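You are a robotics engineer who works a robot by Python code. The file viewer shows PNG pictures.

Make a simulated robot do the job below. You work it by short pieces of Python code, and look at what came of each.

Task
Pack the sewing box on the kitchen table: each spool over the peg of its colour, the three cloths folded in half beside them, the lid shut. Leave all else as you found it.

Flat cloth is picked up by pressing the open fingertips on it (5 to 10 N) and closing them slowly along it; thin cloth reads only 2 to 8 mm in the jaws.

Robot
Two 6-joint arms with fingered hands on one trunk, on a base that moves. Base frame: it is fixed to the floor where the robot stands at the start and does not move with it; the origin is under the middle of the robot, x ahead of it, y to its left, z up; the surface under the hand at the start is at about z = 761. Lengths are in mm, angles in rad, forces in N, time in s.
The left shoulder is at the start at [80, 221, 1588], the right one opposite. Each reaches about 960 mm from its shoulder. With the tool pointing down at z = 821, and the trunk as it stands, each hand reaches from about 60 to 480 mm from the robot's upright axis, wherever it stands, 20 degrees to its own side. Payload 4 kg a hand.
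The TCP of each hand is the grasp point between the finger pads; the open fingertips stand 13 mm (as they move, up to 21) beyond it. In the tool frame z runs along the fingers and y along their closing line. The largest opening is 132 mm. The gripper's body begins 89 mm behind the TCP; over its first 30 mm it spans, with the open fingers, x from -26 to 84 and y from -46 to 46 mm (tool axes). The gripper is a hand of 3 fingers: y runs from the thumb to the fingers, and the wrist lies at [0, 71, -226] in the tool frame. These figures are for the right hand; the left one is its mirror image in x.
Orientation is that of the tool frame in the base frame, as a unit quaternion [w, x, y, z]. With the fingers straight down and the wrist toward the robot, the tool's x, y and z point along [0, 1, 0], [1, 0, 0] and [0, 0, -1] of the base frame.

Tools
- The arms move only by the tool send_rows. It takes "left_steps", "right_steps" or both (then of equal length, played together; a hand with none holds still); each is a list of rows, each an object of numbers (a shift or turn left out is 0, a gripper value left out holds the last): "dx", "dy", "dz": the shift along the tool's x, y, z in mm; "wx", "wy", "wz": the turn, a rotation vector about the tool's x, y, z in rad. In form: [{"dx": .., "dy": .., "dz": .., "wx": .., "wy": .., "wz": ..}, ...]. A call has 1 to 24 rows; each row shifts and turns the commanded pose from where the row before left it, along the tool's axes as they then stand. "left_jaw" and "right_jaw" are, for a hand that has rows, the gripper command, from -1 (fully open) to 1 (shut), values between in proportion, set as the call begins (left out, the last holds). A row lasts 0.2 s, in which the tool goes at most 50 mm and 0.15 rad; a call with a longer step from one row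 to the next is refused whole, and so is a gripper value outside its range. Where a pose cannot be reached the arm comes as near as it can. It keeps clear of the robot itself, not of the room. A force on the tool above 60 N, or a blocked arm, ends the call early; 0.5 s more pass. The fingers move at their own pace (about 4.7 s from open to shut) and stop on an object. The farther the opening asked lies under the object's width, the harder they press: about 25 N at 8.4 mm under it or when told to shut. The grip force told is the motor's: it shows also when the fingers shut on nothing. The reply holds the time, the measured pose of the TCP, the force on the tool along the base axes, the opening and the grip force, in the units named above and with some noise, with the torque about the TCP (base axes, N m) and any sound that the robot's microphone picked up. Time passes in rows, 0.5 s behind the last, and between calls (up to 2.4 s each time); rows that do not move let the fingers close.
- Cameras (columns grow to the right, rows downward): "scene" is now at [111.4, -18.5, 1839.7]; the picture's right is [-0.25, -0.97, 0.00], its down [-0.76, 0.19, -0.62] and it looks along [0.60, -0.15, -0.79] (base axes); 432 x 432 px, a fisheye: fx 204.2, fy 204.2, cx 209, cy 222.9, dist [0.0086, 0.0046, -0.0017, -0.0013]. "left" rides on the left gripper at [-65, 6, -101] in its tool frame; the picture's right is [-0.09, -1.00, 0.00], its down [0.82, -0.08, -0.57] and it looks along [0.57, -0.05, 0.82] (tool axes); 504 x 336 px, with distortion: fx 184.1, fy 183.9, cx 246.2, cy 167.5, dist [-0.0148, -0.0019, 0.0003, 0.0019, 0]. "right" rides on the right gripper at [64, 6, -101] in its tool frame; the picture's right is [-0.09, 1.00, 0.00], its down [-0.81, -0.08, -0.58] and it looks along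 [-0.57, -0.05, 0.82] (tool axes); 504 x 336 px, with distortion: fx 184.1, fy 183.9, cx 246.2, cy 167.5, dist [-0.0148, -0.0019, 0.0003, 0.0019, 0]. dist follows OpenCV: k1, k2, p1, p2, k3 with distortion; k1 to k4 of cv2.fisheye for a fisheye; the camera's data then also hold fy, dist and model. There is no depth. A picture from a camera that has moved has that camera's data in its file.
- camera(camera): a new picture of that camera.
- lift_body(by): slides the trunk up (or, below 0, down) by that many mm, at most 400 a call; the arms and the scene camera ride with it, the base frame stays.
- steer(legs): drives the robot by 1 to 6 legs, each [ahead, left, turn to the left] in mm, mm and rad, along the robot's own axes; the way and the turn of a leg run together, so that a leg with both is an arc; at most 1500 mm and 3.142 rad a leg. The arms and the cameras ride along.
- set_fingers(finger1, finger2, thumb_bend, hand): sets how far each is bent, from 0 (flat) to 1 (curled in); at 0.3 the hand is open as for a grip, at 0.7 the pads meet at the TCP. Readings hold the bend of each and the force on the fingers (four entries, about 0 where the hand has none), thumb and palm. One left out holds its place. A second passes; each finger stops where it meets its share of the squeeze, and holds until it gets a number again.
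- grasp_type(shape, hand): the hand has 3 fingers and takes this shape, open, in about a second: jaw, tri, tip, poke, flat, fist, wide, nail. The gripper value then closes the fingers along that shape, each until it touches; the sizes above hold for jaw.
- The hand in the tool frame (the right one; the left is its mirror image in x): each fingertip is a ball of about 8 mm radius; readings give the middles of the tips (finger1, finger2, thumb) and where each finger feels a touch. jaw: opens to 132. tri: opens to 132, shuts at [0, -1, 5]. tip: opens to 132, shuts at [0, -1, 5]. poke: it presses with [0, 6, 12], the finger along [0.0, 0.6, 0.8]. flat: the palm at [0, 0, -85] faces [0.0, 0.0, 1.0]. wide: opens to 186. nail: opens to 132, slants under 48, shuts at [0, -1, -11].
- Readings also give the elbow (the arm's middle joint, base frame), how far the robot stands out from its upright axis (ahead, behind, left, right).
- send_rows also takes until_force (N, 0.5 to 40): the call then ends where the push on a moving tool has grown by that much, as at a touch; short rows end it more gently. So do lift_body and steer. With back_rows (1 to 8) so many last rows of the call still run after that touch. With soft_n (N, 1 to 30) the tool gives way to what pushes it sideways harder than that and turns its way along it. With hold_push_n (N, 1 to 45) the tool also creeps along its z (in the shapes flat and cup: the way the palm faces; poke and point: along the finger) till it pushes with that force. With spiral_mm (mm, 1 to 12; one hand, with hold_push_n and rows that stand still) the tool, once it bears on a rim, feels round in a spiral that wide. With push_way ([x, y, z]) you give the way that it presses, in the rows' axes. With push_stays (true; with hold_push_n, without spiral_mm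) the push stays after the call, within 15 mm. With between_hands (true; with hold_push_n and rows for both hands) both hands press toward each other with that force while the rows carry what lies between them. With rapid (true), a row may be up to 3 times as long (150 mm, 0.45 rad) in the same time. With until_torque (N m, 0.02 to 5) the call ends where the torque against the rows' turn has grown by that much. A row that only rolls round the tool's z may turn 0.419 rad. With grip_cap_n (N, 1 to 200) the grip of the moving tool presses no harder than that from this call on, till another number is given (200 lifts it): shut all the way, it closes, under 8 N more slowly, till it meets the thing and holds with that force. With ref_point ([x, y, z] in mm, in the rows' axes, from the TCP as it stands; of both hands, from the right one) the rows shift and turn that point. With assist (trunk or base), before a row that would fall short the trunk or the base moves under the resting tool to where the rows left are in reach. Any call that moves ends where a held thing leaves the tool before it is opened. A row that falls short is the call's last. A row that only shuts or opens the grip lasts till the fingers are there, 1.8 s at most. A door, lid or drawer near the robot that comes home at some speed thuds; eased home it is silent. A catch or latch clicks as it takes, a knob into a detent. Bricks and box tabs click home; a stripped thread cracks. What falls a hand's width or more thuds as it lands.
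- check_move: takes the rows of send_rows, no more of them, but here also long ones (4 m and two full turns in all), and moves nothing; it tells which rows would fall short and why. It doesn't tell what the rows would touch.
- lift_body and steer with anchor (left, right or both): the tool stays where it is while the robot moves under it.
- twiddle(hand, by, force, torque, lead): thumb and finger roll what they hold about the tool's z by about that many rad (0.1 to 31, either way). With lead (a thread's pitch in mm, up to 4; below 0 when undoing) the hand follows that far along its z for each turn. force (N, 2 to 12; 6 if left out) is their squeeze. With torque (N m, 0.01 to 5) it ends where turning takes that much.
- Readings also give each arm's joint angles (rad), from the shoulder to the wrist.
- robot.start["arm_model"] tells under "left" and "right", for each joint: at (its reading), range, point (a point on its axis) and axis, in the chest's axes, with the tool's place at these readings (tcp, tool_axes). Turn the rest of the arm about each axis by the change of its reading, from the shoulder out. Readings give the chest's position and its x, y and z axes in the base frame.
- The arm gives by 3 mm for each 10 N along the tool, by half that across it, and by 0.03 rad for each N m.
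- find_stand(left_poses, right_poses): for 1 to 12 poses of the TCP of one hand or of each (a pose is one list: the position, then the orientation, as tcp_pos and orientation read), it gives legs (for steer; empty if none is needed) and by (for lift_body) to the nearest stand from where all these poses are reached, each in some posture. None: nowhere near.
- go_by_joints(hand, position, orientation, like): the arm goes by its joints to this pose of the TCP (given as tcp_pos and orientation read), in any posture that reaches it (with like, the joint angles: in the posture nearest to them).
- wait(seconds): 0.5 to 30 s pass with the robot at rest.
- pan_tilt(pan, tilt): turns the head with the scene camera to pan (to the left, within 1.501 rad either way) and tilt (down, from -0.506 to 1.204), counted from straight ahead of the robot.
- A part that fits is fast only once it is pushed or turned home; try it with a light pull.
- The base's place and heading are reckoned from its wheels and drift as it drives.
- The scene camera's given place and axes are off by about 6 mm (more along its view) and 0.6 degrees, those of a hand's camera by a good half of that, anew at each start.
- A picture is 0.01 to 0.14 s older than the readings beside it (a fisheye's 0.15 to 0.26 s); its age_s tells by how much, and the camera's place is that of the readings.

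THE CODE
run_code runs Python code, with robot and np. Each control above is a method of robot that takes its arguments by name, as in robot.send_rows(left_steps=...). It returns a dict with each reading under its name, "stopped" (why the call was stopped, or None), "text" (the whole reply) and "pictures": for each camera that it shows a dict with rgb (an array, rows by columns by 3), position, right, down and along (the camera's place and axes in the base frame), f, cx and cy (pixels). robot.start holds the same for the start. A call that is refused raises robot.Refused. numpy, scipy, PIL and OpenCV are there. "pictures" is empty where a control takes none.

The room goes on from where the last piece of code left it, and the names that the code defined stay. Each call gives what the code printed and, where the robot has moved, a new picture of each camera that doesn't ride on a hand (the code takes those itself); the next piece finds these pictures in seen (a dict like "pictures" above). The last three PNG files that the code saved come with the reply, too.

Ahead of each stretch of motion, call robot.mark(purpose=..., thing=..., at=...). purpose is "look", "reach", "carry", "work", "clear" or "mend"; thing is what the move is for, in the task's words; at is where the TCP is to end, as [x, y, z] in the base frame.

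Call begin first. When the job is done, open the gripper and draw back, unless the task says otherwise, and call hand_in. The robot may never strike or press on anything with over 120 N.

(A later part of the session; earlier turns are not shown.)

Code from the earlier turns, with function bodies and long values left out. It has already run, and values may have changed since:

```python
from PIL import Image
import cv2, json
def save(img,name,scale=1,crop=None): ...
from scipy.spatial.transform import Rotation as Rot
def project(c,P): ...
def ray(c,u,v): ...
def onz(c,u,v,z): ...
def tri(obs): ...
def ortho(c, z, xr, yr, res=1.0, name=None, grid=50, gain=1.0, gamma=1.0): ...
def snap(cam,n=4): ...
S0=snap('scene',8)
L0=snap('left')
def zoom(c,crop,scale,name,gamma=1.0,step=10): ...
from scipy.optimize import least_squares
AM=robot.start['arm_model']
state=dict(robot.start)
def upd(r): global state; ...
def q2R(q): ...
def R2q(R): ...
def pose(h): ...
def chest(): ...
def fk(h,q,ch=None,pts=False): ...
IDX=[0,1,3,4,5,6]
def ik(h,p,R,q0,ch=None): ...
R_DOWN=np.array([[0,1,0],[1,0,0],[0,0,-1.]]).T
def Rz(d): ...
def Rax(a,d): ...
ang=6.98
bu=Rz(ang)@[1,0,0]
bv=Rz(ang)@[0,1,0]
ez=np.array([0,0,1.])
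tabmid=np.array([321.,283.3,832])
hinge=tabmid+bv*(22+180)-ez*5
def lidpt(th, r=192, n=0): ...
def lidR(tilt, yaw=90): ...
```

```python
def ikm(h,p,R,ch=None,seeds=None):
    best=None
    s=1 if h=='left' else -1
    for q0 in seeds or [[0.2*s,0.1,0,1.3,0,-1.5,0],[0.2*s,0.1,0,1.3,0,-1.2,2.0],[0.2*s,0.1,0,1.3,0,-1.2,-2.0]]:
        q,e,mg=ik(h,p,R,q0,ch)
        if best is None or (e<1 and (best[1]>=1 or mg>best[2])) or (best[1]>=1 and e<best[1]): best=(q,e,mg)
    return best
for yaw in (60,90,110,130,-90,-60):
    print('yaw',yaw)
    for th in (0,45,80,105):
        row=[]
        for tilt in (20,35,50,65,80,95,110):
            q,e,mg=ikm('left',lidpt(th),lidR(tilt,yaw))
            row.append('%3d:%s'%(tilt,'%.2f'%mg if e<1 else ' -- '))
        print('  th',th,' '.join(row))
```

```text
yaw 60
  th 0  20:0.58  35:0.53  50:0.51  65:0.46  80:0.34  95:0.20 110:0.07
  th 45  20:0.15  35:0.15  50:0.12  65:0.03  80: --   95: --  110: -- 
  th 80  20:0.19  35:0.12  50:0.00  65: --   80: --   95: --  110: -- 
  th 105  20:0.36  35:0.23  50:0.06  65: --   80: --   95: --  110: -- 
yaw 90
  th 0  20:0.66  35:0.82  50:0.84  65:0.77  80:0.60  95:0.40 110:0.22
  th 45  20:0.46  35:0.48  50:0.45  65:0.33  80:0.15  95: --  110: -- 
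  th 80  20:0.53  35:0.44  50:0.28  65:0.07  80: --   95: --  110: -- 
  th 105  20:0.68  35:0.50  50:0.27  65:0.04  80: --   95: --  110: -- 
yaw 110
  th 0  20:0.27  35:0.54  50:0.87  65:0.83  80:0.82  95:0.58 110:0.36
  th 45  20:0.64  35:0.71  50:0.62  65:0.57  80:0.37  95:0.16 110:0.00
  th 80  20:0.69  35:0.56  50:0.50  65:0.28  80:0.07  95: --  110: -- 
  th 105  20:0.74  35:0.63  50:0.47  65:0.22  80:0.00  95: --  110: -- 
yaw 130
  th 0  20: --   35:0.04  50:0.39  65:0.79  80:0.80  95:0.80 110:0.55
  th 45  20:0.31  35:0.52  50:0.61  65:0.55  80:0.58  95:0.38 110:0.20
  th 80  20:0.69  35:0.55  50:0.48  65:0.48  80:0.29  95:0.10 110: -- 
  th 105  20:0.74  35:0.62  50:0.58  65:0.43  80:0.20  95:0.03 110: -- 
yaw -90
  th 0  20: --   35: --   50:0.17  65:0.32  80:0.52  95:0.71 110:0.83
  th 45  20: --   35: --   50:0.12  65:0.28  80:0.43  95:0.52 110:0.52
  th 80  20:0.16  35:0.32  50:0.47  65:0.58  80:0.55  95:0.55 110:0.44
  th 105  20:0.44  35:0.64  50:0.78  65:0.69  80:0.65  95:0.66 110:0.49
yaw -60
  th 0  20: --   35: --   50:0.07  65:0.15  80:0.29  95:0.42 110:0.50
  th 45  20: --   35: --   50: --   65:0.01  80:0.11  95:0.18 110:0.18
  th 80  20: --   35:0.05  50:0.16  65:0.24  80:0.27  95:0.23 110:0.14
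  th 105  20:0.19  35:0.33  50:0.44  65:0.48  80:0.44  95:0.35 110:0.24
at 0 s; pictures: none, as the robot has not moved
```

```python
from scipy.spatial.transform import Slerp
p,R=pose('left')
for n,uv,xx in [('thumb tip',(354,160),0),('thumb knuckle',(384,204),-10),('f tip',(133,127),-12),('f j1',(112,129),-21),('f knuckle',(97,163),-22)]:
    w=R.T@ray(L0,*uv); o=R.T@(L0['position']-p); print(n,o+w*(xx-o[0])/w[0])
def jaw(w): return float(np.clip(1-w/66.,-1,1))
def dense(wps,n=400,blend=0.45):
    # wps: list of (p,R); corners rounded by parabolic blends
    P=[np.array(w[0],float) for w in wps]; Rs=[Rot.from_matrix(w[1]) for w in wps]
    def lin(i,t): return P[i]+(P[i+1]-P[i])*t, Rs[i]*Rot.from_rotvec((Rs[i].inv()*Rs[i+1]).as_rotvec()*t)
    def mix(a,b,t): return a[0]+(b[0]-a[0])*t, a[1]*Rot.from_rotvec((a[1].inv()*b[1]).as_rotvec()*t)
    out=[];m=len(P)-1;k=max(6,n//(2*m))
    for i in range(m):
        a=blend if i>0 else 0; b=1-blend if i<m-1 else 1
        for t in np.linspace(a,b,k,endpoint=(i==m-1)): out.append(lin(i,t))
        if i<m-1:
            A=lin(i,1-blend);B=(P[i+1],Rs[i+1]);C=lin(i+1,blend)
            for t in np.linspace(0,1,k,endpoint=False): out.append(mix(mix(A,B,t),mix(B,C,t),t))
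    return out
def timed(ds,v=40,w=0.125,ease=(2,2),n=None):
    # ds: dict hand-> dense list (same length). returns dict hand-> list of (p,R)
    cost=0
    for d in ds.values():
        dp=np.array([np.linalg.norm(d[i+1][0]-d[i][0]) for i in range(len(d)-1)])
        dr=np.array([(d[i][1].inv()*d[i+1][1]).magnitude() for i in range(len(d)-1)])
        cost=np.maximum(cost,np.maximum(dp/v,dr/w))
    s=np.r_[0,np.cumsum(cost+1e-9)]
    N=n or max(1,int(np.ceil(s[-1]+(ease[0]+ease[1])/2)))
    wt=np.ones(N)
    for i in range(min(ease[0],N)): wt[i]=min(wt[i],(i+1)/(ease[0]+1))
    for i in range(min(ease[1],N)): wt[N-1-i]=min(wt[N-1-i],(i+1)/(ease[1]+1))
    t=np.cumsum(wt)/wt.sum()*s[-1]
    idx=np.interp(t,s,np.arange(len(s)))
    out={}
    for h,d in ds.items():
        L=[]
        for x in idx:
            i=min(int(x),len(d)-2);f=x-i
            L.append((d[i][0]+(d[i+1][0]-d[i][0])*f,(d[i][1]*Rot.from_rotvec((d[i][1].inv()*d[i+1][1]).as_rotvec()*f)).as_matrix()))
        out[h]=L
    return out
def torows(start,L):
    p,R=start;rows=[]
    for pp,RR in L:
        d=R.T@(pp-p);w=Rot.from_matrix(R.T@RR).as_rotvec()
        rows.append(dict(dx=float(d[0]),dy=float(d[1]),dz=float(d[2]),wx=float(w[0]),wy=float(w[1]),wz=float(w[2])))
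        p,R=pp,RR
    return rows
def plan(v=40,w=0.125,ease=(2,2),n=None,blend=0.45,starts=None,**hw):
    st={h:(starts[h] if starts and h in starts else pose(h)) for h in hw}
    ds={h:dense([st[h]]+list(wp),blend=blend) for h,wp in hw.items()}
    return st,timed(ds,v,w,ease,n)
def brief(r,hands=('left','right')):
    print('t',r.get('t'),'stopped:',r.get('stopped'))
    for h in hands:
        print(' ',h,'p',state[h+'_tcp_pos'],'F',state[h+'_force'],'T',state[h+'_torque'],'w',state[h+'_width'],'grip',state[h+'_finger_force'],'ff',state[h+'_finger forces'],'q',state[h+'_joint angles'])
    known=('t:','left_','right_','trunk travel','robot x','stands out','chest ','head pan')
    ex=[l for l in r['text'].split('\n') if not l.startswith(known)]
    if ex: print('  TEXT:',ex)
def play(pl,jaws={},hold=0,quiet=False,**kw):
    st,T=pl
    rows={h:torows(st[h],T[h])+[dict(dx=0.)]*hold for h in T}
    N=len(next(iter(rows.values())))
    nch=int(np.ceil(N/24)); b=np.linspace(0,N,nch+1).round().astype(int)
    for i in range(nch):
        a={h+'_steps':rows[h][b[i]:b[i+1]] for h in rows}
        if i==0: a.update({h+'_jaw':j for h,j in jaws.items()})
        r=upd(robot.send_rows(**a,**kw))
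        if r['stopped']: break
    if not quiet:
        brief(r,list(T))
        for h in T:
            p,R=pose(h); print('  err',h,p-T[h][-1][0],np.degrees(Rot.from_matrix(R@T[h][-1][1].T).as_rotvec()))
    return r
def handpts(h,p,R,w):
    s=1 if h=='right' else -1; y=w/2+8; S=[]
    for x,sg in((12,1),(-12,1),(0,-1)):
        S+=[((x,sg*y,5),8),((x,sg*y,-10),9),((x,sg*y,-28),12),((x,sg*(y+35)/2,-58),12)]
    for x in(-10,20,45,66): 
        for yy in((-28,0,28) if x<40 else (0,)): S.append(((s*x,yy,-105),19))
    S+=[((0,0,-130),42),((0,26,-172),42),((0,71,-226),60)]
    return np.array([p+R@np.array(a,float) for a,_ in S]),np.array([b for _,b in S],float)
def sdbox(P,c,Rb,half):
    q=np.abs((P-c)@Rb)-half
    return np.linalg.norm(np.maximum(q,0),axis=1)+np.minimum(q.max(1),0)
def sdcyl(P,c,r,z1):
    a=np.hypot(P[:,0]-c[0],P[:,1]-c[1])-r;b=P[:,2]-z1
    return np.hypot(np.maximum(a,0),np.maximum(b,0))+np.minimum(np.maximum(a,b),0)
RB=Rz(ang)
OBS={'table':lambda P:P[:,2]-761,
 'box':lambda P:sdbox(P,tabmid+bv*(22+91)-ez*35.5,RB,np.array([193,91,35.5])),
 'tab':lambda P:sdbox(P,tabmid+bv*11-ez*2.5,RB,np.array([24,11,2.5])),
 'spools':lambda P:sdbox(P,np.array([452,125,788]),Rz(6),np.array([30,165,28])),
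 'wine':lambda P:sdcyl(P,(635,430),42,1085),'redbottle':lambda P:sdcyl(P,(650,335),36,1000),
 'towel':lambda P:sdcyl(P,(632,240),48,985),'jar':lambda P:sdcyl(P,(670,55),65,980),'bag':lambda P:sdbox(P,np.array([610,-310,820]),Rz(6),np.array([120,190,80]))}
def audit(pl,w,obs=None,ch=None,q0=None,verbose=False):
    st,T=pl;res={}
    for h in T:
        q=(q0 or {}).get(h,state[h+'_joint angles']);mm=9;me=0;cl={};dq=0;qs=[]
        for i,(p,R) in enumerate(T[h]):
            qn,e,mg=ik(h,p,R,q,ch);dq=max(dq,np.abs(qn-np.array(q)).max());q=qn;qs.append(q);mm=min(mm,mg);me=max(me,e)
            ww=w[h] if isinstance(w,dict) else w
            ww=ww(i) if callable(ww) else ww
            P,r=handpts(h,p,R,ww)
            pts=fk(h,q,ch,pts=True)[2]
            P=np.r_[P,[pts[5]+(pts[4]-pts[5])*t for t in(.3,.6,1)]];r=np.r_[r,40,48,55]
            for k,f in (obs or OBS).items():
                d=f(P)-r
                if d.min()<cl.get(k,(1e9,))[0]: cl[k]=(round(float(d.min())),i,int(d.argmin()))
            if verbose: print(i,p,q,round(e,1))
        print(h,'rows',len(T[h]),'margin %.2f err %.1f dq %.2f'%(mm,me,dq),'end q',q,{k:v for k,v in cl.items() if v[0]<60})
        res[h]=qs
    return res
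Rg=lidR(22,95)
pre=tabmid+ez*(-2)-Rg[:,2]*32
p0,R0_=pose('left')
Rm=(Rot.from_matrix(R0_)*Rot.from_rotvec(Rot.from_matrix(R0_.T@Rg).as_rotvec()*0.55)).as_matrix()
pl=plan(left=[(np.array([345,235,905.]),Rm),(pre,Rg)])
audit(pl,lambda i:max(36,132-28*0.2*max(0,i-1)))
print(robot.check_move(left_steps=torows(pl[0]['left'],pl[1]['left']))['text'])
print(pre)
```

```text
thumb tip [  0.   -78.45  11.62]
thumb knuckle [-10.   -60.85 -43.21]
f tip [-12.    75.31  10.63]
f j1 [-21.    72.13 -12.86]
f knuckle [-22.    58.91 -44.36]
left rows 19 margin 0.00 err 0.0 dq 0.18 end q [-0.52 -0.    0.    0.99 -0.44 -1.28  2.46] {'table': (47, 18, 8), 'box': (34, 2, 8), 'tab': (27, 18, 0), 'spools': (53, 18, 15)}
every row is in reach
left fingertips at the last pose, as now bent (base frame): [[325.0, 287.0, 910.0], [302.0, 283.0, 908.0], [333.0, 230.0, 772.0]]
[324.61 253.85 841.99]
at 0 s; pictures: scene
```

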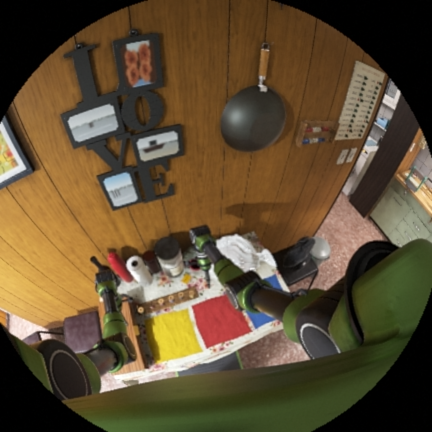

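```python
robot.mark(purpose='reach',thing='lid tab of the sewing box',at=[float(x) for x in pre])
r=play(pl,jaws={'left':jaw(36)})
L1=snap('left');S1=snap('scene',6)
save((255*(L1['rgb']/255.)**0.7).astype(np.uint8),'a.png',2.5)
ortho(S1,761,(50,800),(-300,600),0.8,'b.png')
print(r['text'])
```

```text
t 4.5 stopped: None
  left p [324.6, 253.7, 842.1] F [-1.8, 1.8, -1.7] T [0.18, -0.25, -0.24] w 36.6 grip 0.0 ff [0.0, 0.0, 0.0, 0.0, 0.1, 0.0] q [-0.524, -0.014, 0.0, 1.007, -0.442, -1.281, 2.461]
  TEXT: ["left joints allow a turn about the tool's z of: [1.047, -0.349]"]
  err left [-0.01 -0.15  0.11] [-0.13 -0.11 -0.  ]
t: 4.5
left_tcp_pos: [324.6, 253.7, 842.1]
left_orientation: [-0.009, -0.087, 0.825, 0.558]
left_force: [-1.8, 1.8, -1.7]
left_torque: [0.18, -0.25, -0.24]
left_width: 36.6
left_finger_force: 0.0
left_shape: jaw
left_bend: [0.59, 0.59, 0.59]
left_finger forces: [0.0, 0.0, 0.0, 0.0, 0.1, 0.0]
left_fingertips: [[-12.4, 26.2, 5.3], [11.7, 26.1, 4.7], [0.7, -26.9, 4.1]]
left_joint angles: [-0.524, -0.014, 0.0, 1.007, -0.442, -1.281, 2.461]
left_elbow: [108.0, 205.0, 1212.0]
right_tcp_pos: [520.8, -107.5, 923.1]
right_orientation: [0.001, 0.708, 0.706, 0.001]
right_force: [0.1, -0.1, 0.1]
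right_torque: [0.01, 0.02, 0.0]
right_width: 131.8
right_finger_force: 0.0
right_shape: jaw
right_bend: [0.3, 0.3, 0.3]
right_finger forces: [0.1, 0.1, 0.1, 0.0, 0.0, 0.1]
right_fingertips: [[12.0, 74.1, 5.3], [-12.2, 73.7, 5.6], [-0.5, -75.2, 3.5]]
right_joint angles: [-0.218, 0.45, 0.0, 0.887, 0.155, -2.014, 0.237]
right_elbow: [273.0, -178.0, 1267.0]
left joints allow a turn about the tool's z of: [1.047, -0.349]
trunk travel left (down, up): [-840.0, 0.0]
robot x, y, heading: [1.4, 0.5, 0.002]
stands out: [650.0, 290.0, 320.0, 310.0]
chest position: [3.3, 0.2, 1587.4]
chest axes: [[1.0, 0.0, -0.0021], [0.0, 1.0, -0.0001], [0.0021, 0.0001, 1.0]]
head pan, tilt: [-0.25, 0.901]
at 4 s; pictures: scene, a.png, b.png
```

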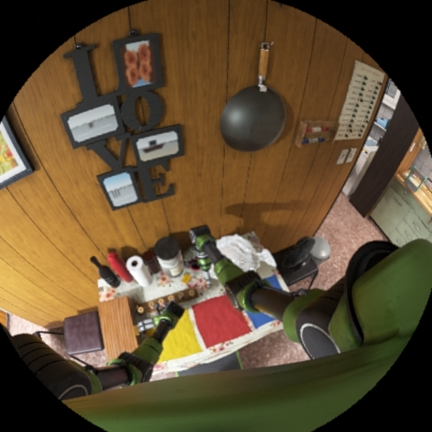

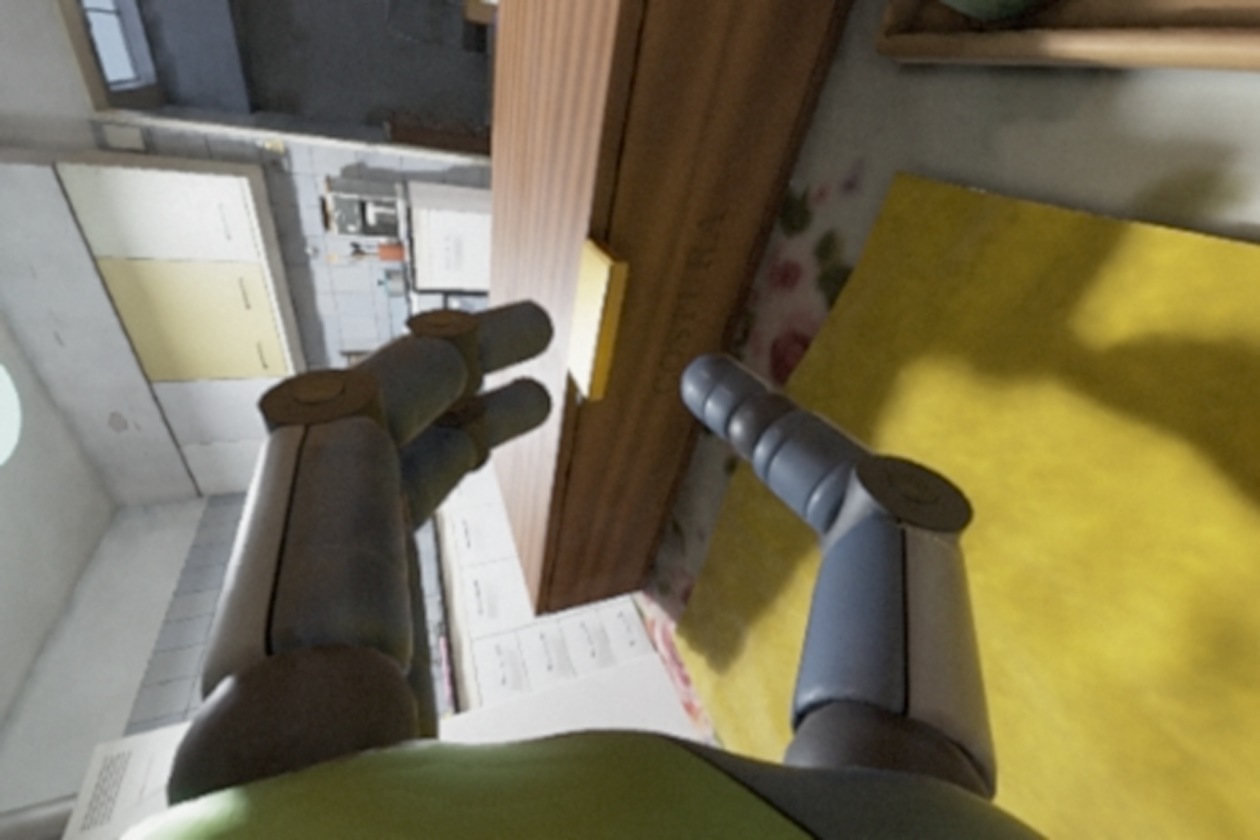

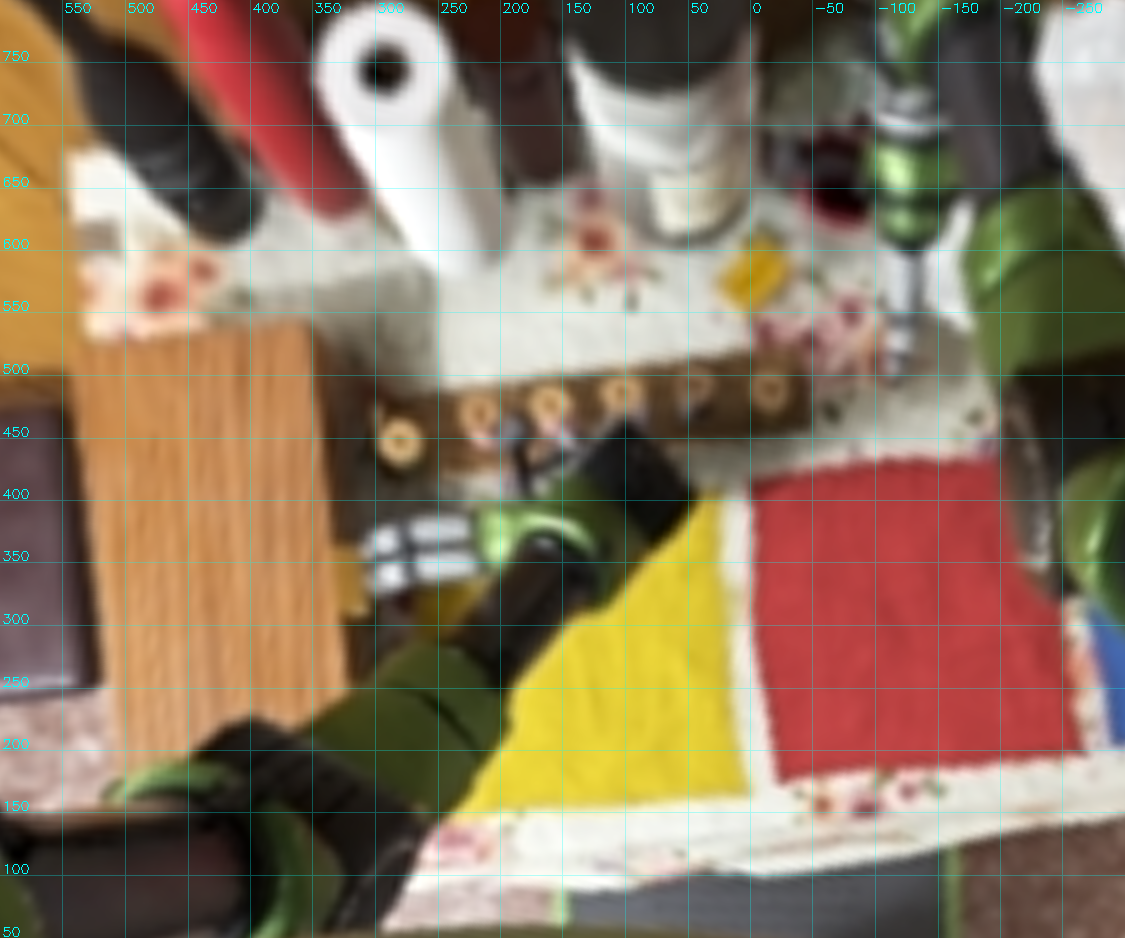

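```python
zoom(L1,(190,70,320,260),6,'a.png',0.7)
```

```text
at 4 s; pictures: a.png
```

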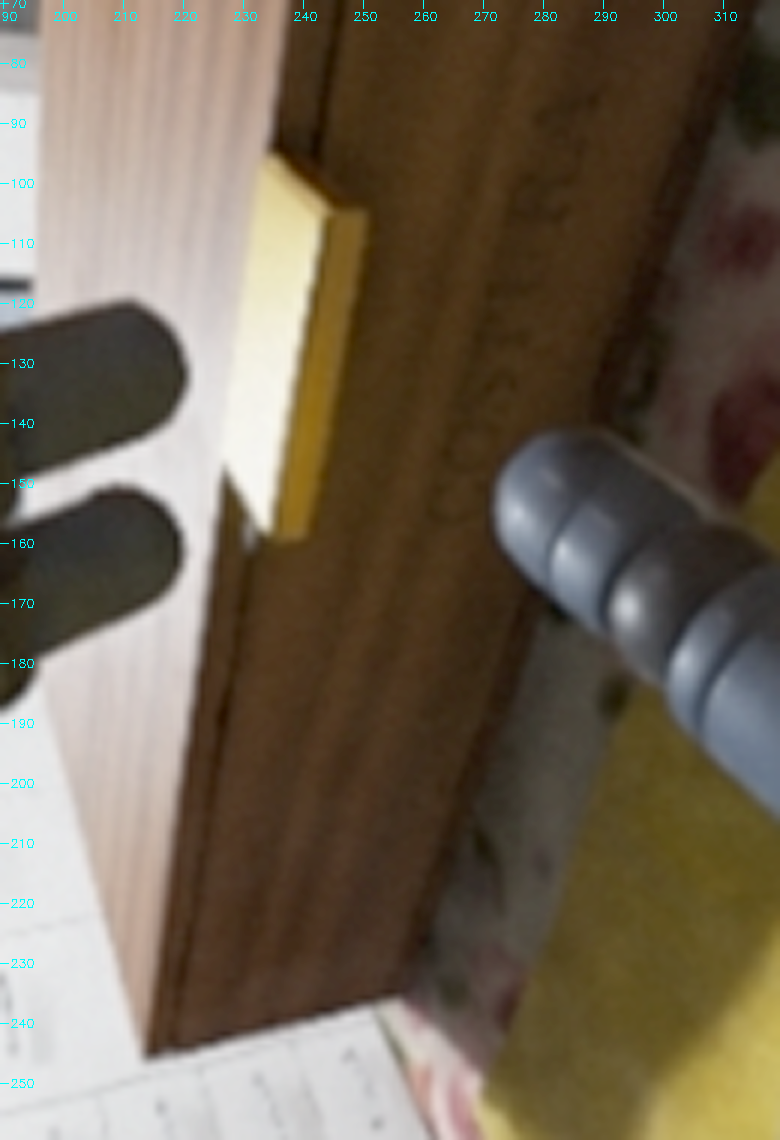

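```python
print('far outer',tri([(L0,350.5,86),(L1,244,104.7)]))
print('near outer',tri([(L0,414.5,84.8),(L1,235,159.3)]))
print('far inner',tri([(L0,343.5,114.8),(L1,233,94.5)]))
print('near inner',tri([(L0,402,113.5),(L1,226.7,146.7)]))
print('far outer low',tri([(L0,348.5,83),(L1,250.7,104.5)]))
print('yellow corner',tri([(L0,287.3,48.5),(L1,358.5,68.3)]))
for z in (830,833,836):
    print(z,onz(L1,213.5,245.5,z),onz(L1,196,181,z),onz(L1,196,100,z),onz(L1,197,20,z))
print(onz(L1,257.5,235.5,761),onz(L1,314.5,70,761))
```

```text
far outer (array([347.34, 285.63, 837.39]), [array([-0.5,  0. ]), array([-0.2,  0.4])])
near outer (array([300.87, 280.25, 837.06]), [array([-1.7,  0.2]), array([-0.6,  0.9])])
far inner (array([345.12, 306.75, 838.61]), [array([-0.9, -0.1]), array([-0.4,  0.7])])
near inner (array([298.25, 301.49, 837.66]), [array([-1.2,  0.1]), array([-0.5,  0.7])])
far outer low (array([347.9 , 284.4 , 833.14]), [array([-1.1,  0. ]), array([-0.6,  1. ])])
yellow corner (array([385.67, 268.23, 771.12]), [array([0.2, 0.1]), array([ 0.2, -0.3])])
830 [105.88 295.28 830.  ] [ 88.47 453.65 830.  ] [253.12 500.93 830.  ] [366.94 528.92 830.  ]
833 [120.22 289.27 833.  ] [103.66 439.89 833.  ] [260.25 484.86 833.  ] [368.51 511.48 833.  ]
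836 [134.57 283.27 836.  ] [118.86 426.14 836.  ] [267.39 468.79 836.  ] [370.08 494.04 836.  ]
[126.19 284.9  761.  ] [369.93 318.11 761.  ]
at 4 s; pictures: none, as the robot has not moved
```

```python
tabmid=np.array([324.,283.,837.5]); LD=172
hinge=tabmid+bv*(21.5+LD)-ez*4
RT=21.5+LD
g=lidpt(0,RT-12,3.5)
robot.mark(purpose='reach',thing='lid tab of the sewing box',at=[float(x) for x in g])
r=play(plan(left=[(g,Rg)],v=18,ease=(1,2)),jaws={'left':jaw(18)},hold=1,until_force=8)
def lidpose(th):
    tilt=np.interp(th,[0,30,60,90,110],[22,34,50,64,70]); yaw=np.interp(th,[0,30,110],[95,97,110])
    return lidpt(th,RT-np.interp(th,[0,6,25,110],[12,12,17,19]),np.interp(th,[0,30,110],[3.5,2,0])),lidR(tilt,yaw)
L2=snap('left',2)
zoom(L2,(150,40,370,260),5,'a.png',0.7)
```

```text
t 7.3 stopped: None
  left p [322.2, 294.7, 838.1] F [-2.0, 2.2, -2.1] T [0.2, -0.26, -0.26] w 18.0 grip 0.0 ff [0.0, 0.0, 0.0, 0.0, 0.1, 0.0] q [-0.4, -0.063, 0.0, 1.045, -0.48, -1.225, 2.367]
  TEXT: ["left joints allow a turn about the tool's z of: [1.047, -0.524]"]
  err left [-0.34 -0.21  1.1 ] [-0.13 -0.04 -0.09]
at 7 s; pictures: scene, a.png
```

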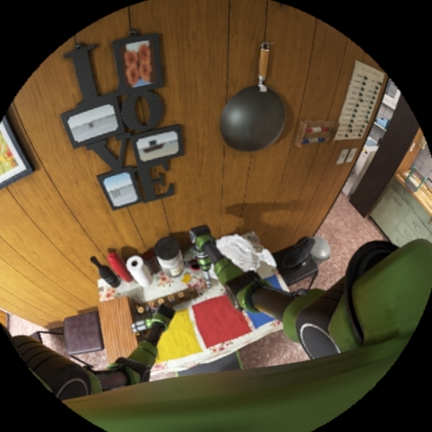

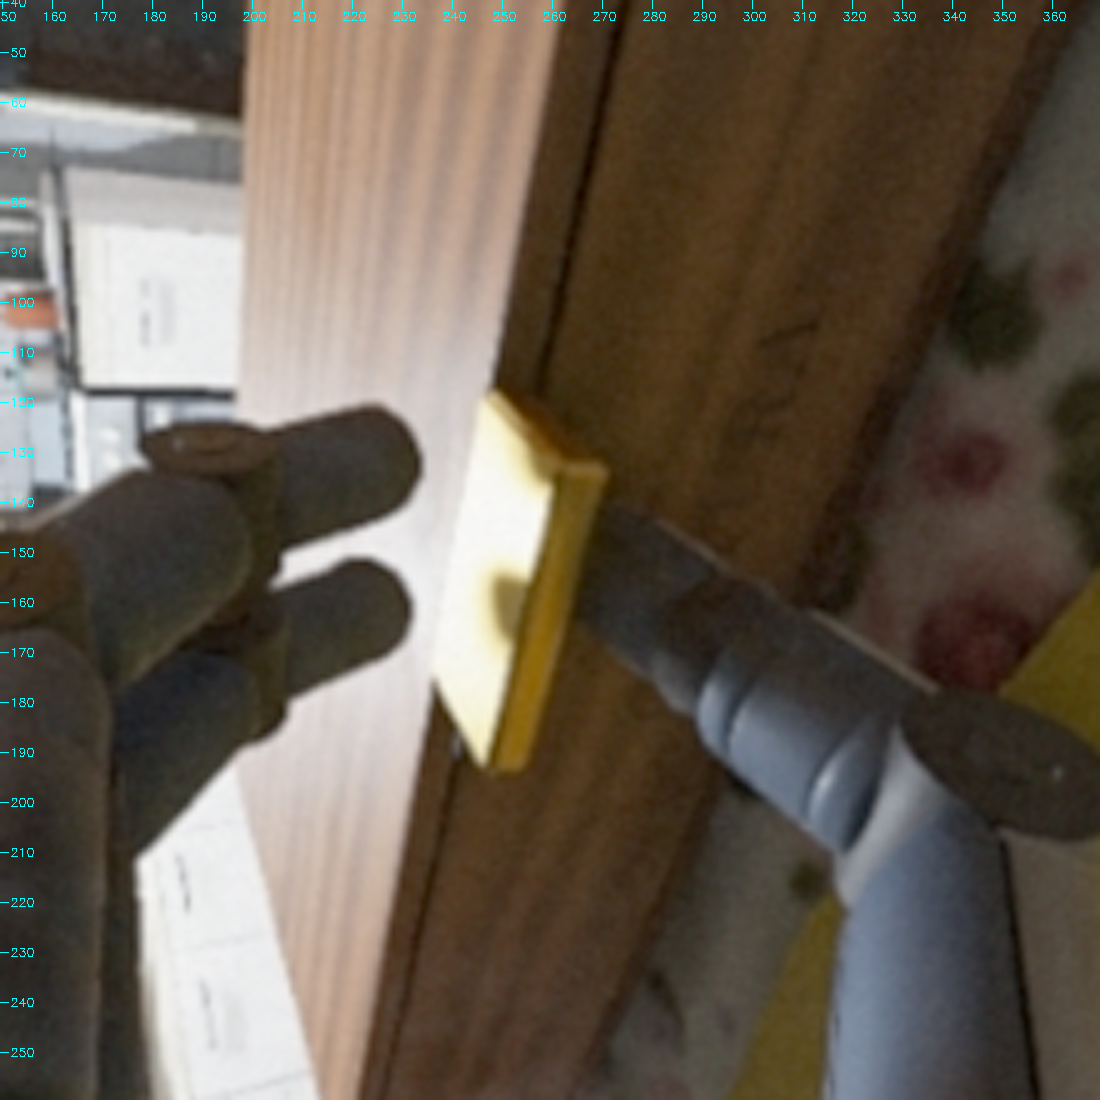

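```python
robot.mark(purpose='work',thing='lid of the sewing box',at=[float(x) for x in lidpose(100)[0]])
r=play(plan(left=[lidpose(t) for t in (4,8,12)],v=8,ease=(1,0)),jaws={'left':jaw(14.5)},until_force=14)
L3=snap('left',2)
save((255*(L3['rgb']/255.)**0.6).astype(np.uint8),'a.png',2.5)
```

```text
t 9.5 stopped: None
  left p [321.4, 300.7, 873.7] F [-2.2, 1.9, -3.7] T [0.2, -0.3, -0.31] w 13.9 grip 0.0 ff [0.0, 0.0, 0.0, 0.1, 1.5, 0.1] q [-0.342, -0.176, 0.0, 1.33, -0.41, -1.309, 2.238]
  TEXT: ["left joints allow a turn about the tool's z of: [1.92, -0.524]"]
  err left [-0.4  -0.28 -0.04] [0.27 0.23 0.03]
at 9 s; pictures: scene, a.png
```

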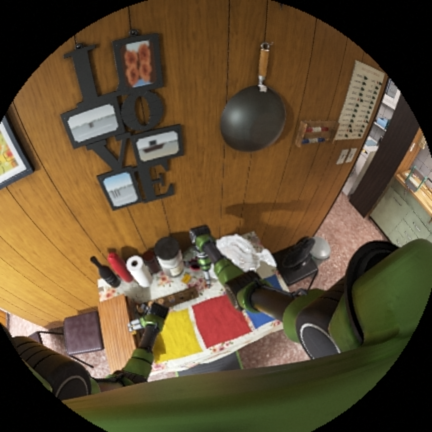

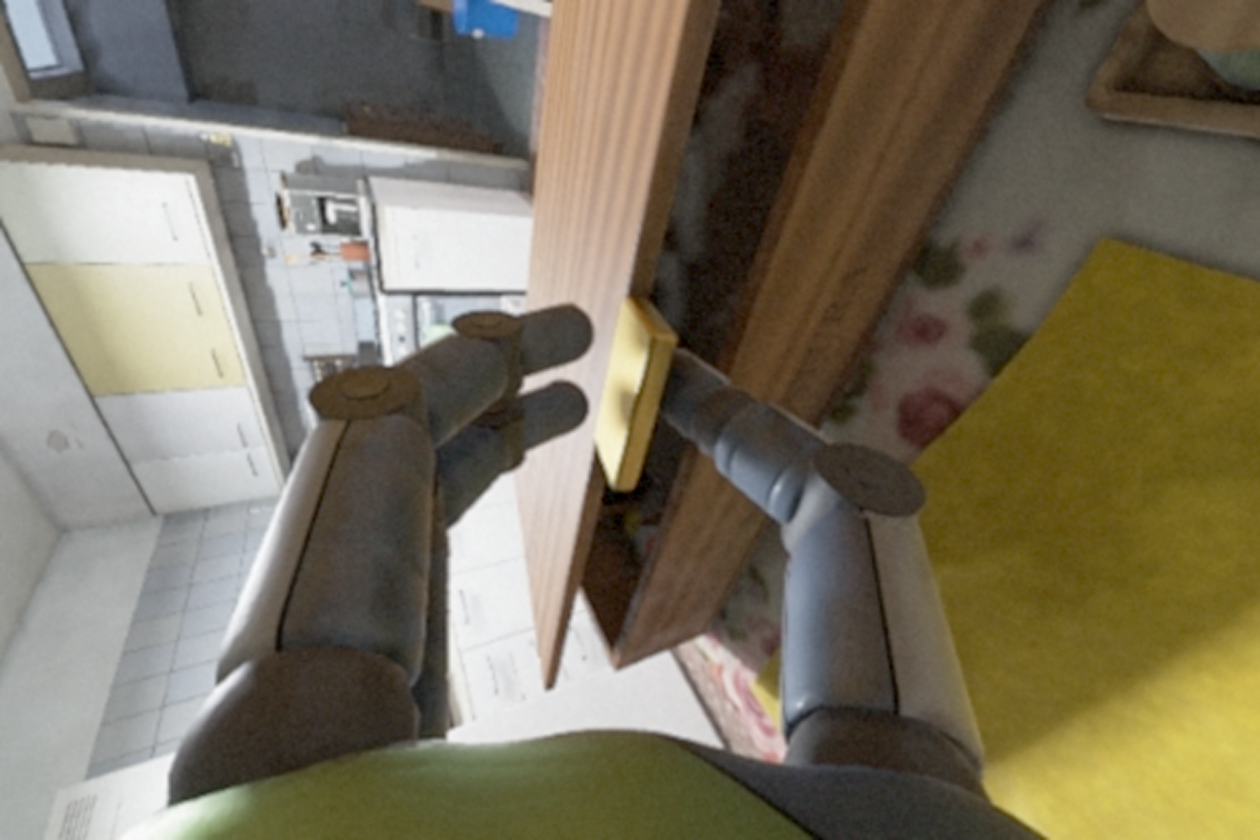

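```python
pl=plan(left=[lidpose(t) for t in np.linspace(20,80,9)],v=22,ease=(1,1))
audit(pl,14,{k:v for k,v in OBS.items() if k not in('tab',)})
r=play(pl)
L4=snap('left',2);S4=snap('scene',6)
save((255*(L4['rgb']/255.)**0.6).astype(np.uint8),'a.png',2.5)
ortho(S4,767,(50,600),(100,650),0.6,'b.png',gamma=0.7)
```

```text
left rows 11 margin 0.35 err 0.0 dq 0.13 end q [ 0.66 -0.3   0.    2.03  0.21 -1.66  1.27] {'box': (22, 0, 8)}
t 12.3 stopped: None
  left p [303.4, 445.9, 1005.8] F [-0.1, 0.4, 0.1] T [-0.06, -0.11, -0.06] w 15.5 grip 0.1 ff [0.1, 0.1, 0.0, 0.1, 0.4, 0.0] q [0.675, -0.305, 0.0, 2.037, 0.218, -1.658, 1.26]
  TEXT: ["left joints allow a turn about the tool's z of: [0.524, -0.698]"]
  err left [-0.69  0.3  -0.37] [-0.29 -0.19 -0.04]
at 12 s; pictures: scene, a.png, b.png
```

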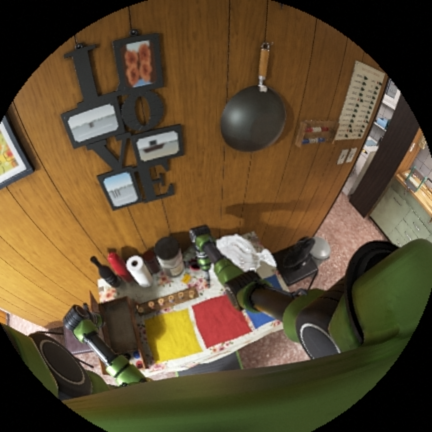

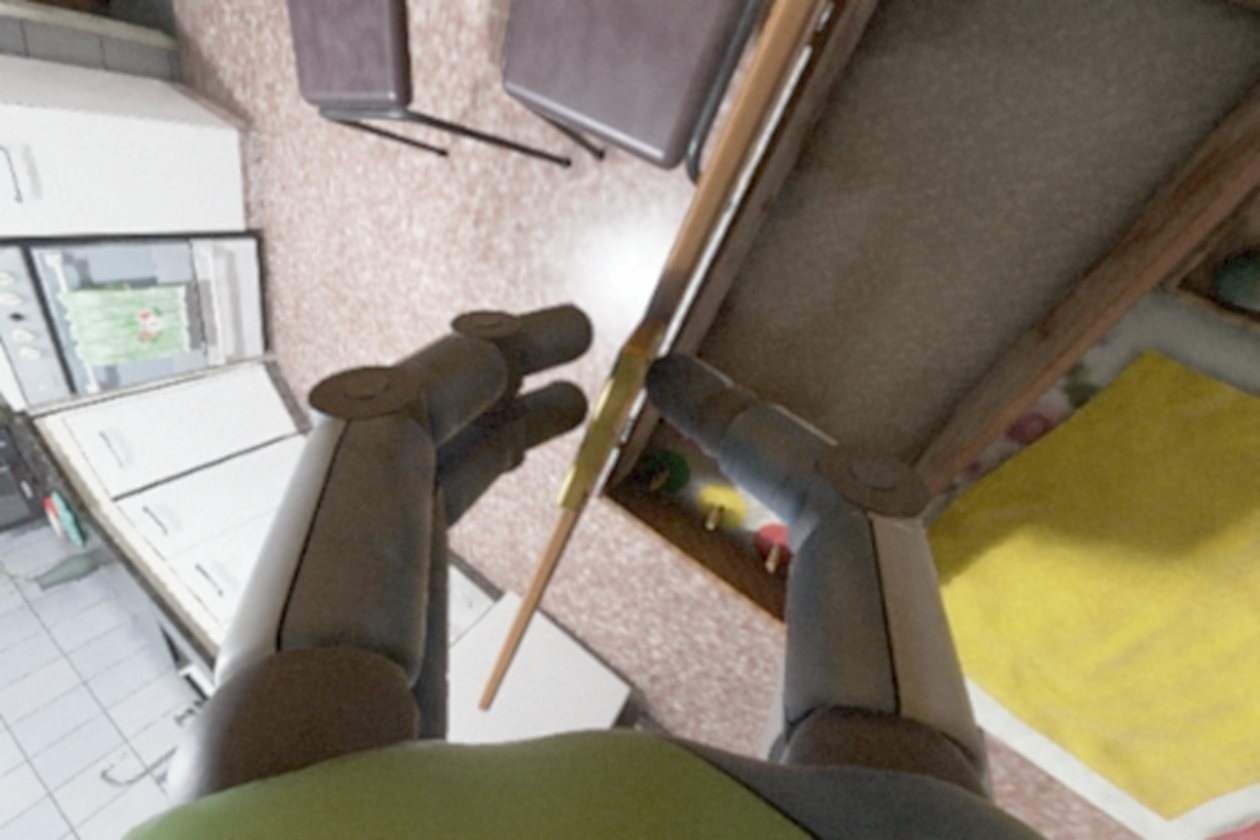

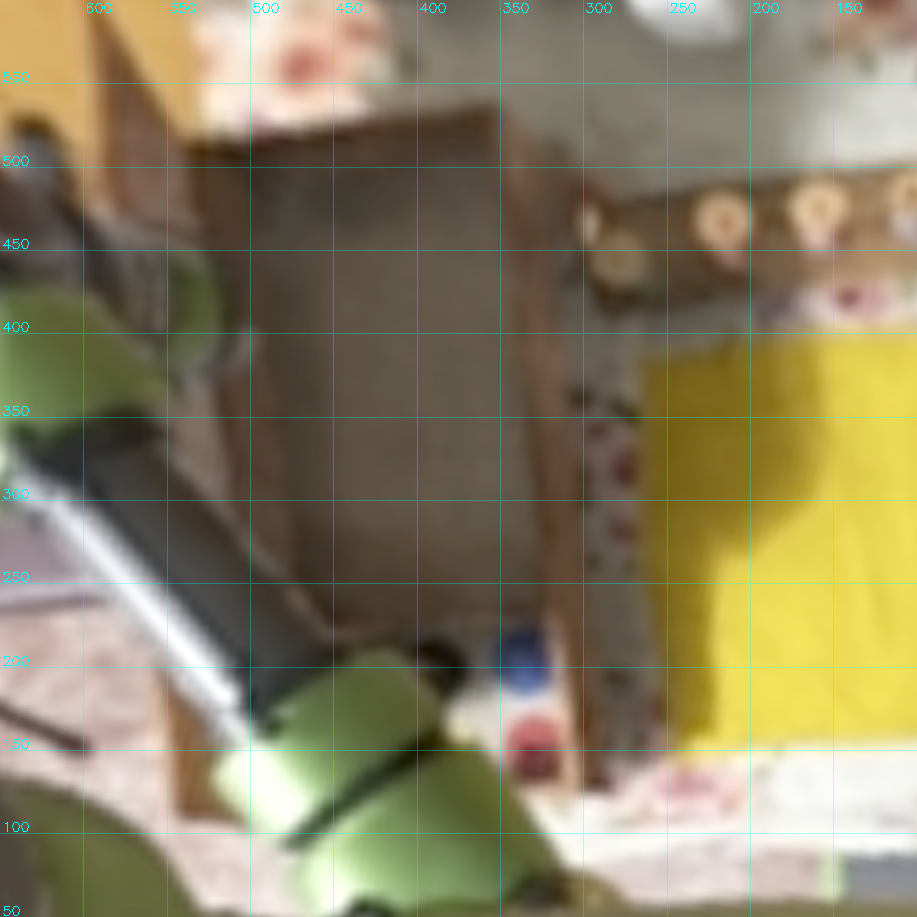

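```python
def onplane(c,u,v,p0,nrm):
    w=ray(c,u,v); return c['position']+w*((p0-c['position'])@nrm)/(w@nrm)
def lidco(P):
    d=P-hinge; return round(float(np.hypot(d@bv,d[2])),1),round(float(np.degrees(np.arctan2(d[2],-d@bv))),1)
print(lidco(onplane(L4,255.5,139.5,tabmid+bu*23.5,bu)),lidco(onplane(L4,227,202,tabmid-bu*23.5,bu)))
pl=plan(left=[lidpose(t) for t in (86,92,98)],v=8,ease=(1,1))
r=play(pl,until_force=3)
L5=snap('left',2)
save((255*(L5['rgb']/255.)**0.6).astype(np.uint8),'a.png',2.5)
```

```text
(193.6, 79.4) (193.4, 79.6)
t 15.2 stopped: None
  left p [297.9, 499.8, 1007.0] F [-0.6, 0.2, 0.1] T [-0.04, -0.15, -0.07] w 14.3 grip 0.1 ff [0.1, 0.0, 0.0, 0.1, 0.2, 0.1] q [0.895, -0.173, 0.0, 1.941, 0.332, -1.791, 1.133]
  TEXT: ["left joints allow a turn about the tool's z of: [0.349, -1.745]"]
  err left [0.41 0.29 0.46] [ 0.25  0.19 -0.22]
at 15 s; pictures: scene, a.png
```

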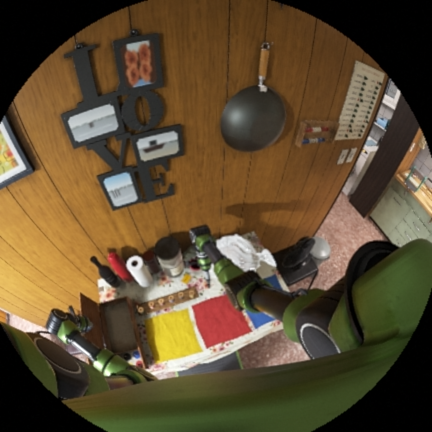

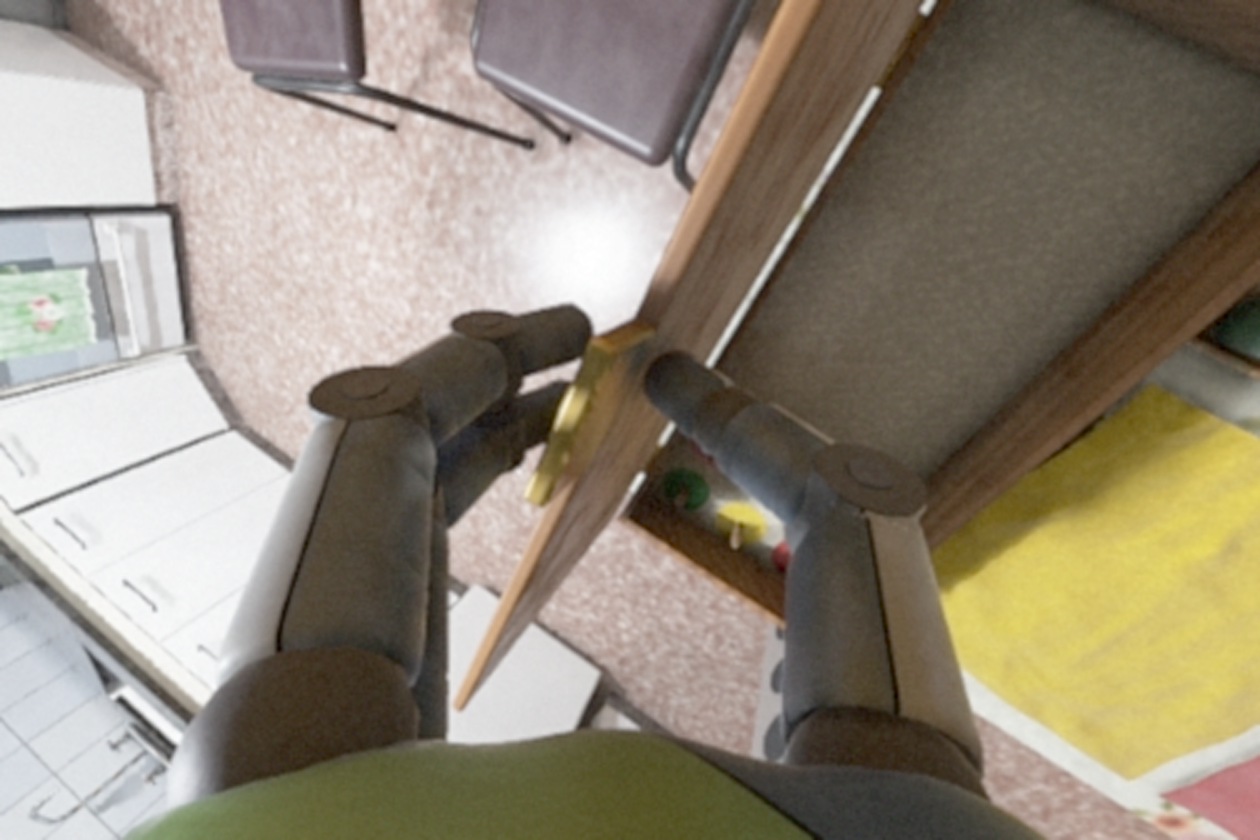

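```python
print(lidco(onplane(L5,238,136,tabmid+bu*23.5,bu)),lidco(onplane(L5,214,201,tabmid-bu*23.5,bu)))
robot.mark(purpose='work',thing='lid of the sewing box',at=[float(x) for x in lidpose(110)[0]])
pl=plan(left=[lidpose(t) for t in (104,110)],v=6,ease=(1,1))
audit(pl,30)
r=play(pl,jaws={'left':jaw(40)},until_force=3)
L6=snap('left',2)
save((255*(L6['rgb']/255.)**0.6).astype(np.uint8),'a.png',2.5)
```

```text
(199.4, 98.5) (197.9, 97.9)
left rows 8 margin 0.18 err 0.0 dq 0.02 end q [ 1.   -0.08  0.    1.82  0.39 -1.82  1.09] {}
t 17.7 stopped: stopped in row 8 (left hand): the force on the tool changed by as much as was asked; the commanded pose now lies on the row's line, as far along as the tool got
  left p [293.4, 532.1, 998.3] F [0.1, -1.5, 0.3] T [-0.07, -0.1, -0.05] w 40.0 grip 0.1 ff [0.0, 0.0, 0.0, 0.0, 2.1, 0.0] q [0.998, -0.087, 0.0, 1.838, 0.387, -1.827, 1.089]
  TEXT: ["left joints allow a turn about the tool's z of: [0.349, -1.745]", "stopped in row 8 (left hand): the force on the tool changed by as much as was asked; the commanded pose now lies on the row's line, as far along as the tool got"]
  err left [ 0.17 -2.21  0.82] [0.04 0.04 0.28]
at 18 s; pictures: scene, a.png
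```

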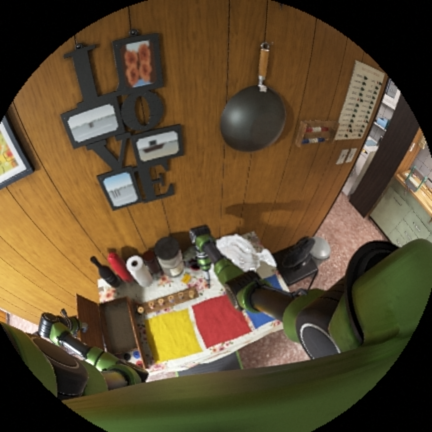

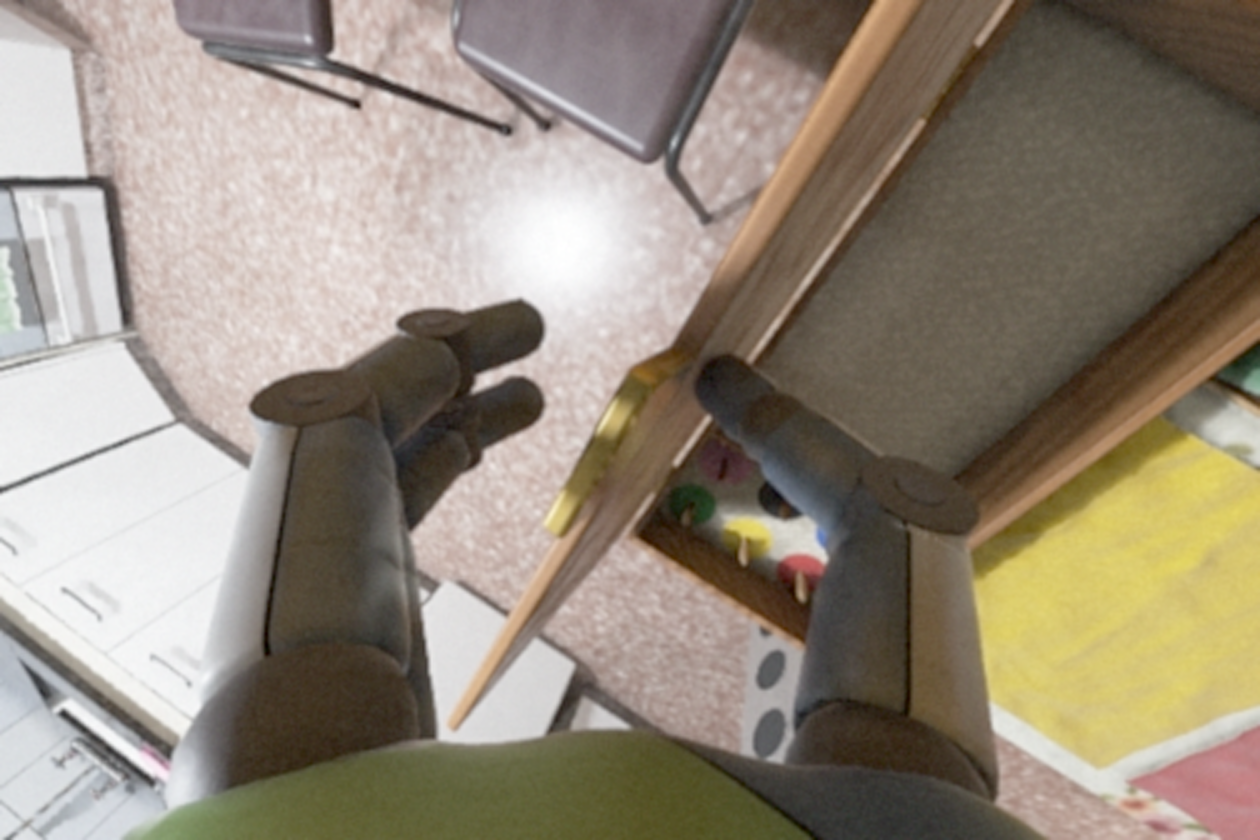

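```python
def overlay(c,items,name,crop=(0,0,504,336),scale=2.5,gamma=0.6):
    a=zoom(c,crop,scale,None,gamma,step=20 if scale<6 else 10)
    for it in items:
        P,col=it[0],it[1]
        uv=(project(c,P)-crop[:2]+.5)*scale
        if np.isnan(uv).any() or np.abs(uv).max()>8000: continue
        if len(uv)==1: cv2.circle(a,tuple(uv[0].round().astype(int).tolist()),3,col,-1)
        else: cv2.polylines(a,[(uv*16).round().astype(np.int32)],False,col,1,cv2.LINE_AA,4)
    if name: Image.fromarray(a).save(name)
    return a
def ballring(c,P,r):
    d=P-c['position'];D=np.linalg.norm(d);d=d/D;a=np.cross(d,[0.3,0.5,.8]);a/=np.linalg.norm(a);b=np.cross(d,a)
    t=np.linspace(0,2*np.pi,40)[:,None]; rr=r*D/np.sqrt(D*D-r*r)
    return P+rr*(np.cos(t)*a+np.sin(t)*b)
def seg(a,b,n=20): return np.array(a)+(np.array(b)-np.array(a))*np.linspace(0,1,n)[:,None]
def circ(P,r): t=np.linspace(0,2*np.pi,40); return np.array(P)+r*np.stack([np.cos(t),np.sin(t),0*t],1)
def B(u,v,z): return np.r_[(tabmid+bv*21.5+bu*u+bv*v)[:2],z]
def toB(P): d=np.array(P)-(tabmid+bv*21.5); return np.array([d@bu,d@bv,P[2]])
def rect(u0,u1,v0,v1,z): return np.r_[seg(B(u0,v0,z),B(u1,v0,z)),seg(B(u1,v0,z),B(u1,v1,z)),seg(B(u1,v1,z),B(u0,v1,z)),seg(B(u0,v1,z),B(u0,v0,z))]
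p,R=pose('left')
tips=[p+R@np.array(t) for t in state['left_fingertips']]
overlay(L6,[(ballring(L6,t,8),(0,255,0)) for t in tips]+[(rect(-190,190,0,172,831),(0,255,255)),(rect(-190,190,0,172,761),(255,0,255))],'a.png',(170,0,504,300),4)
overlay(L5,[(rect(-190,190,0,172,831),(0,255,255)),(rect(-190,190,0,172,761),(255,0,255))],'b.png',(170,0,504,300),4)
```

```text
at 18 s; pictures: a.png, b.png
```

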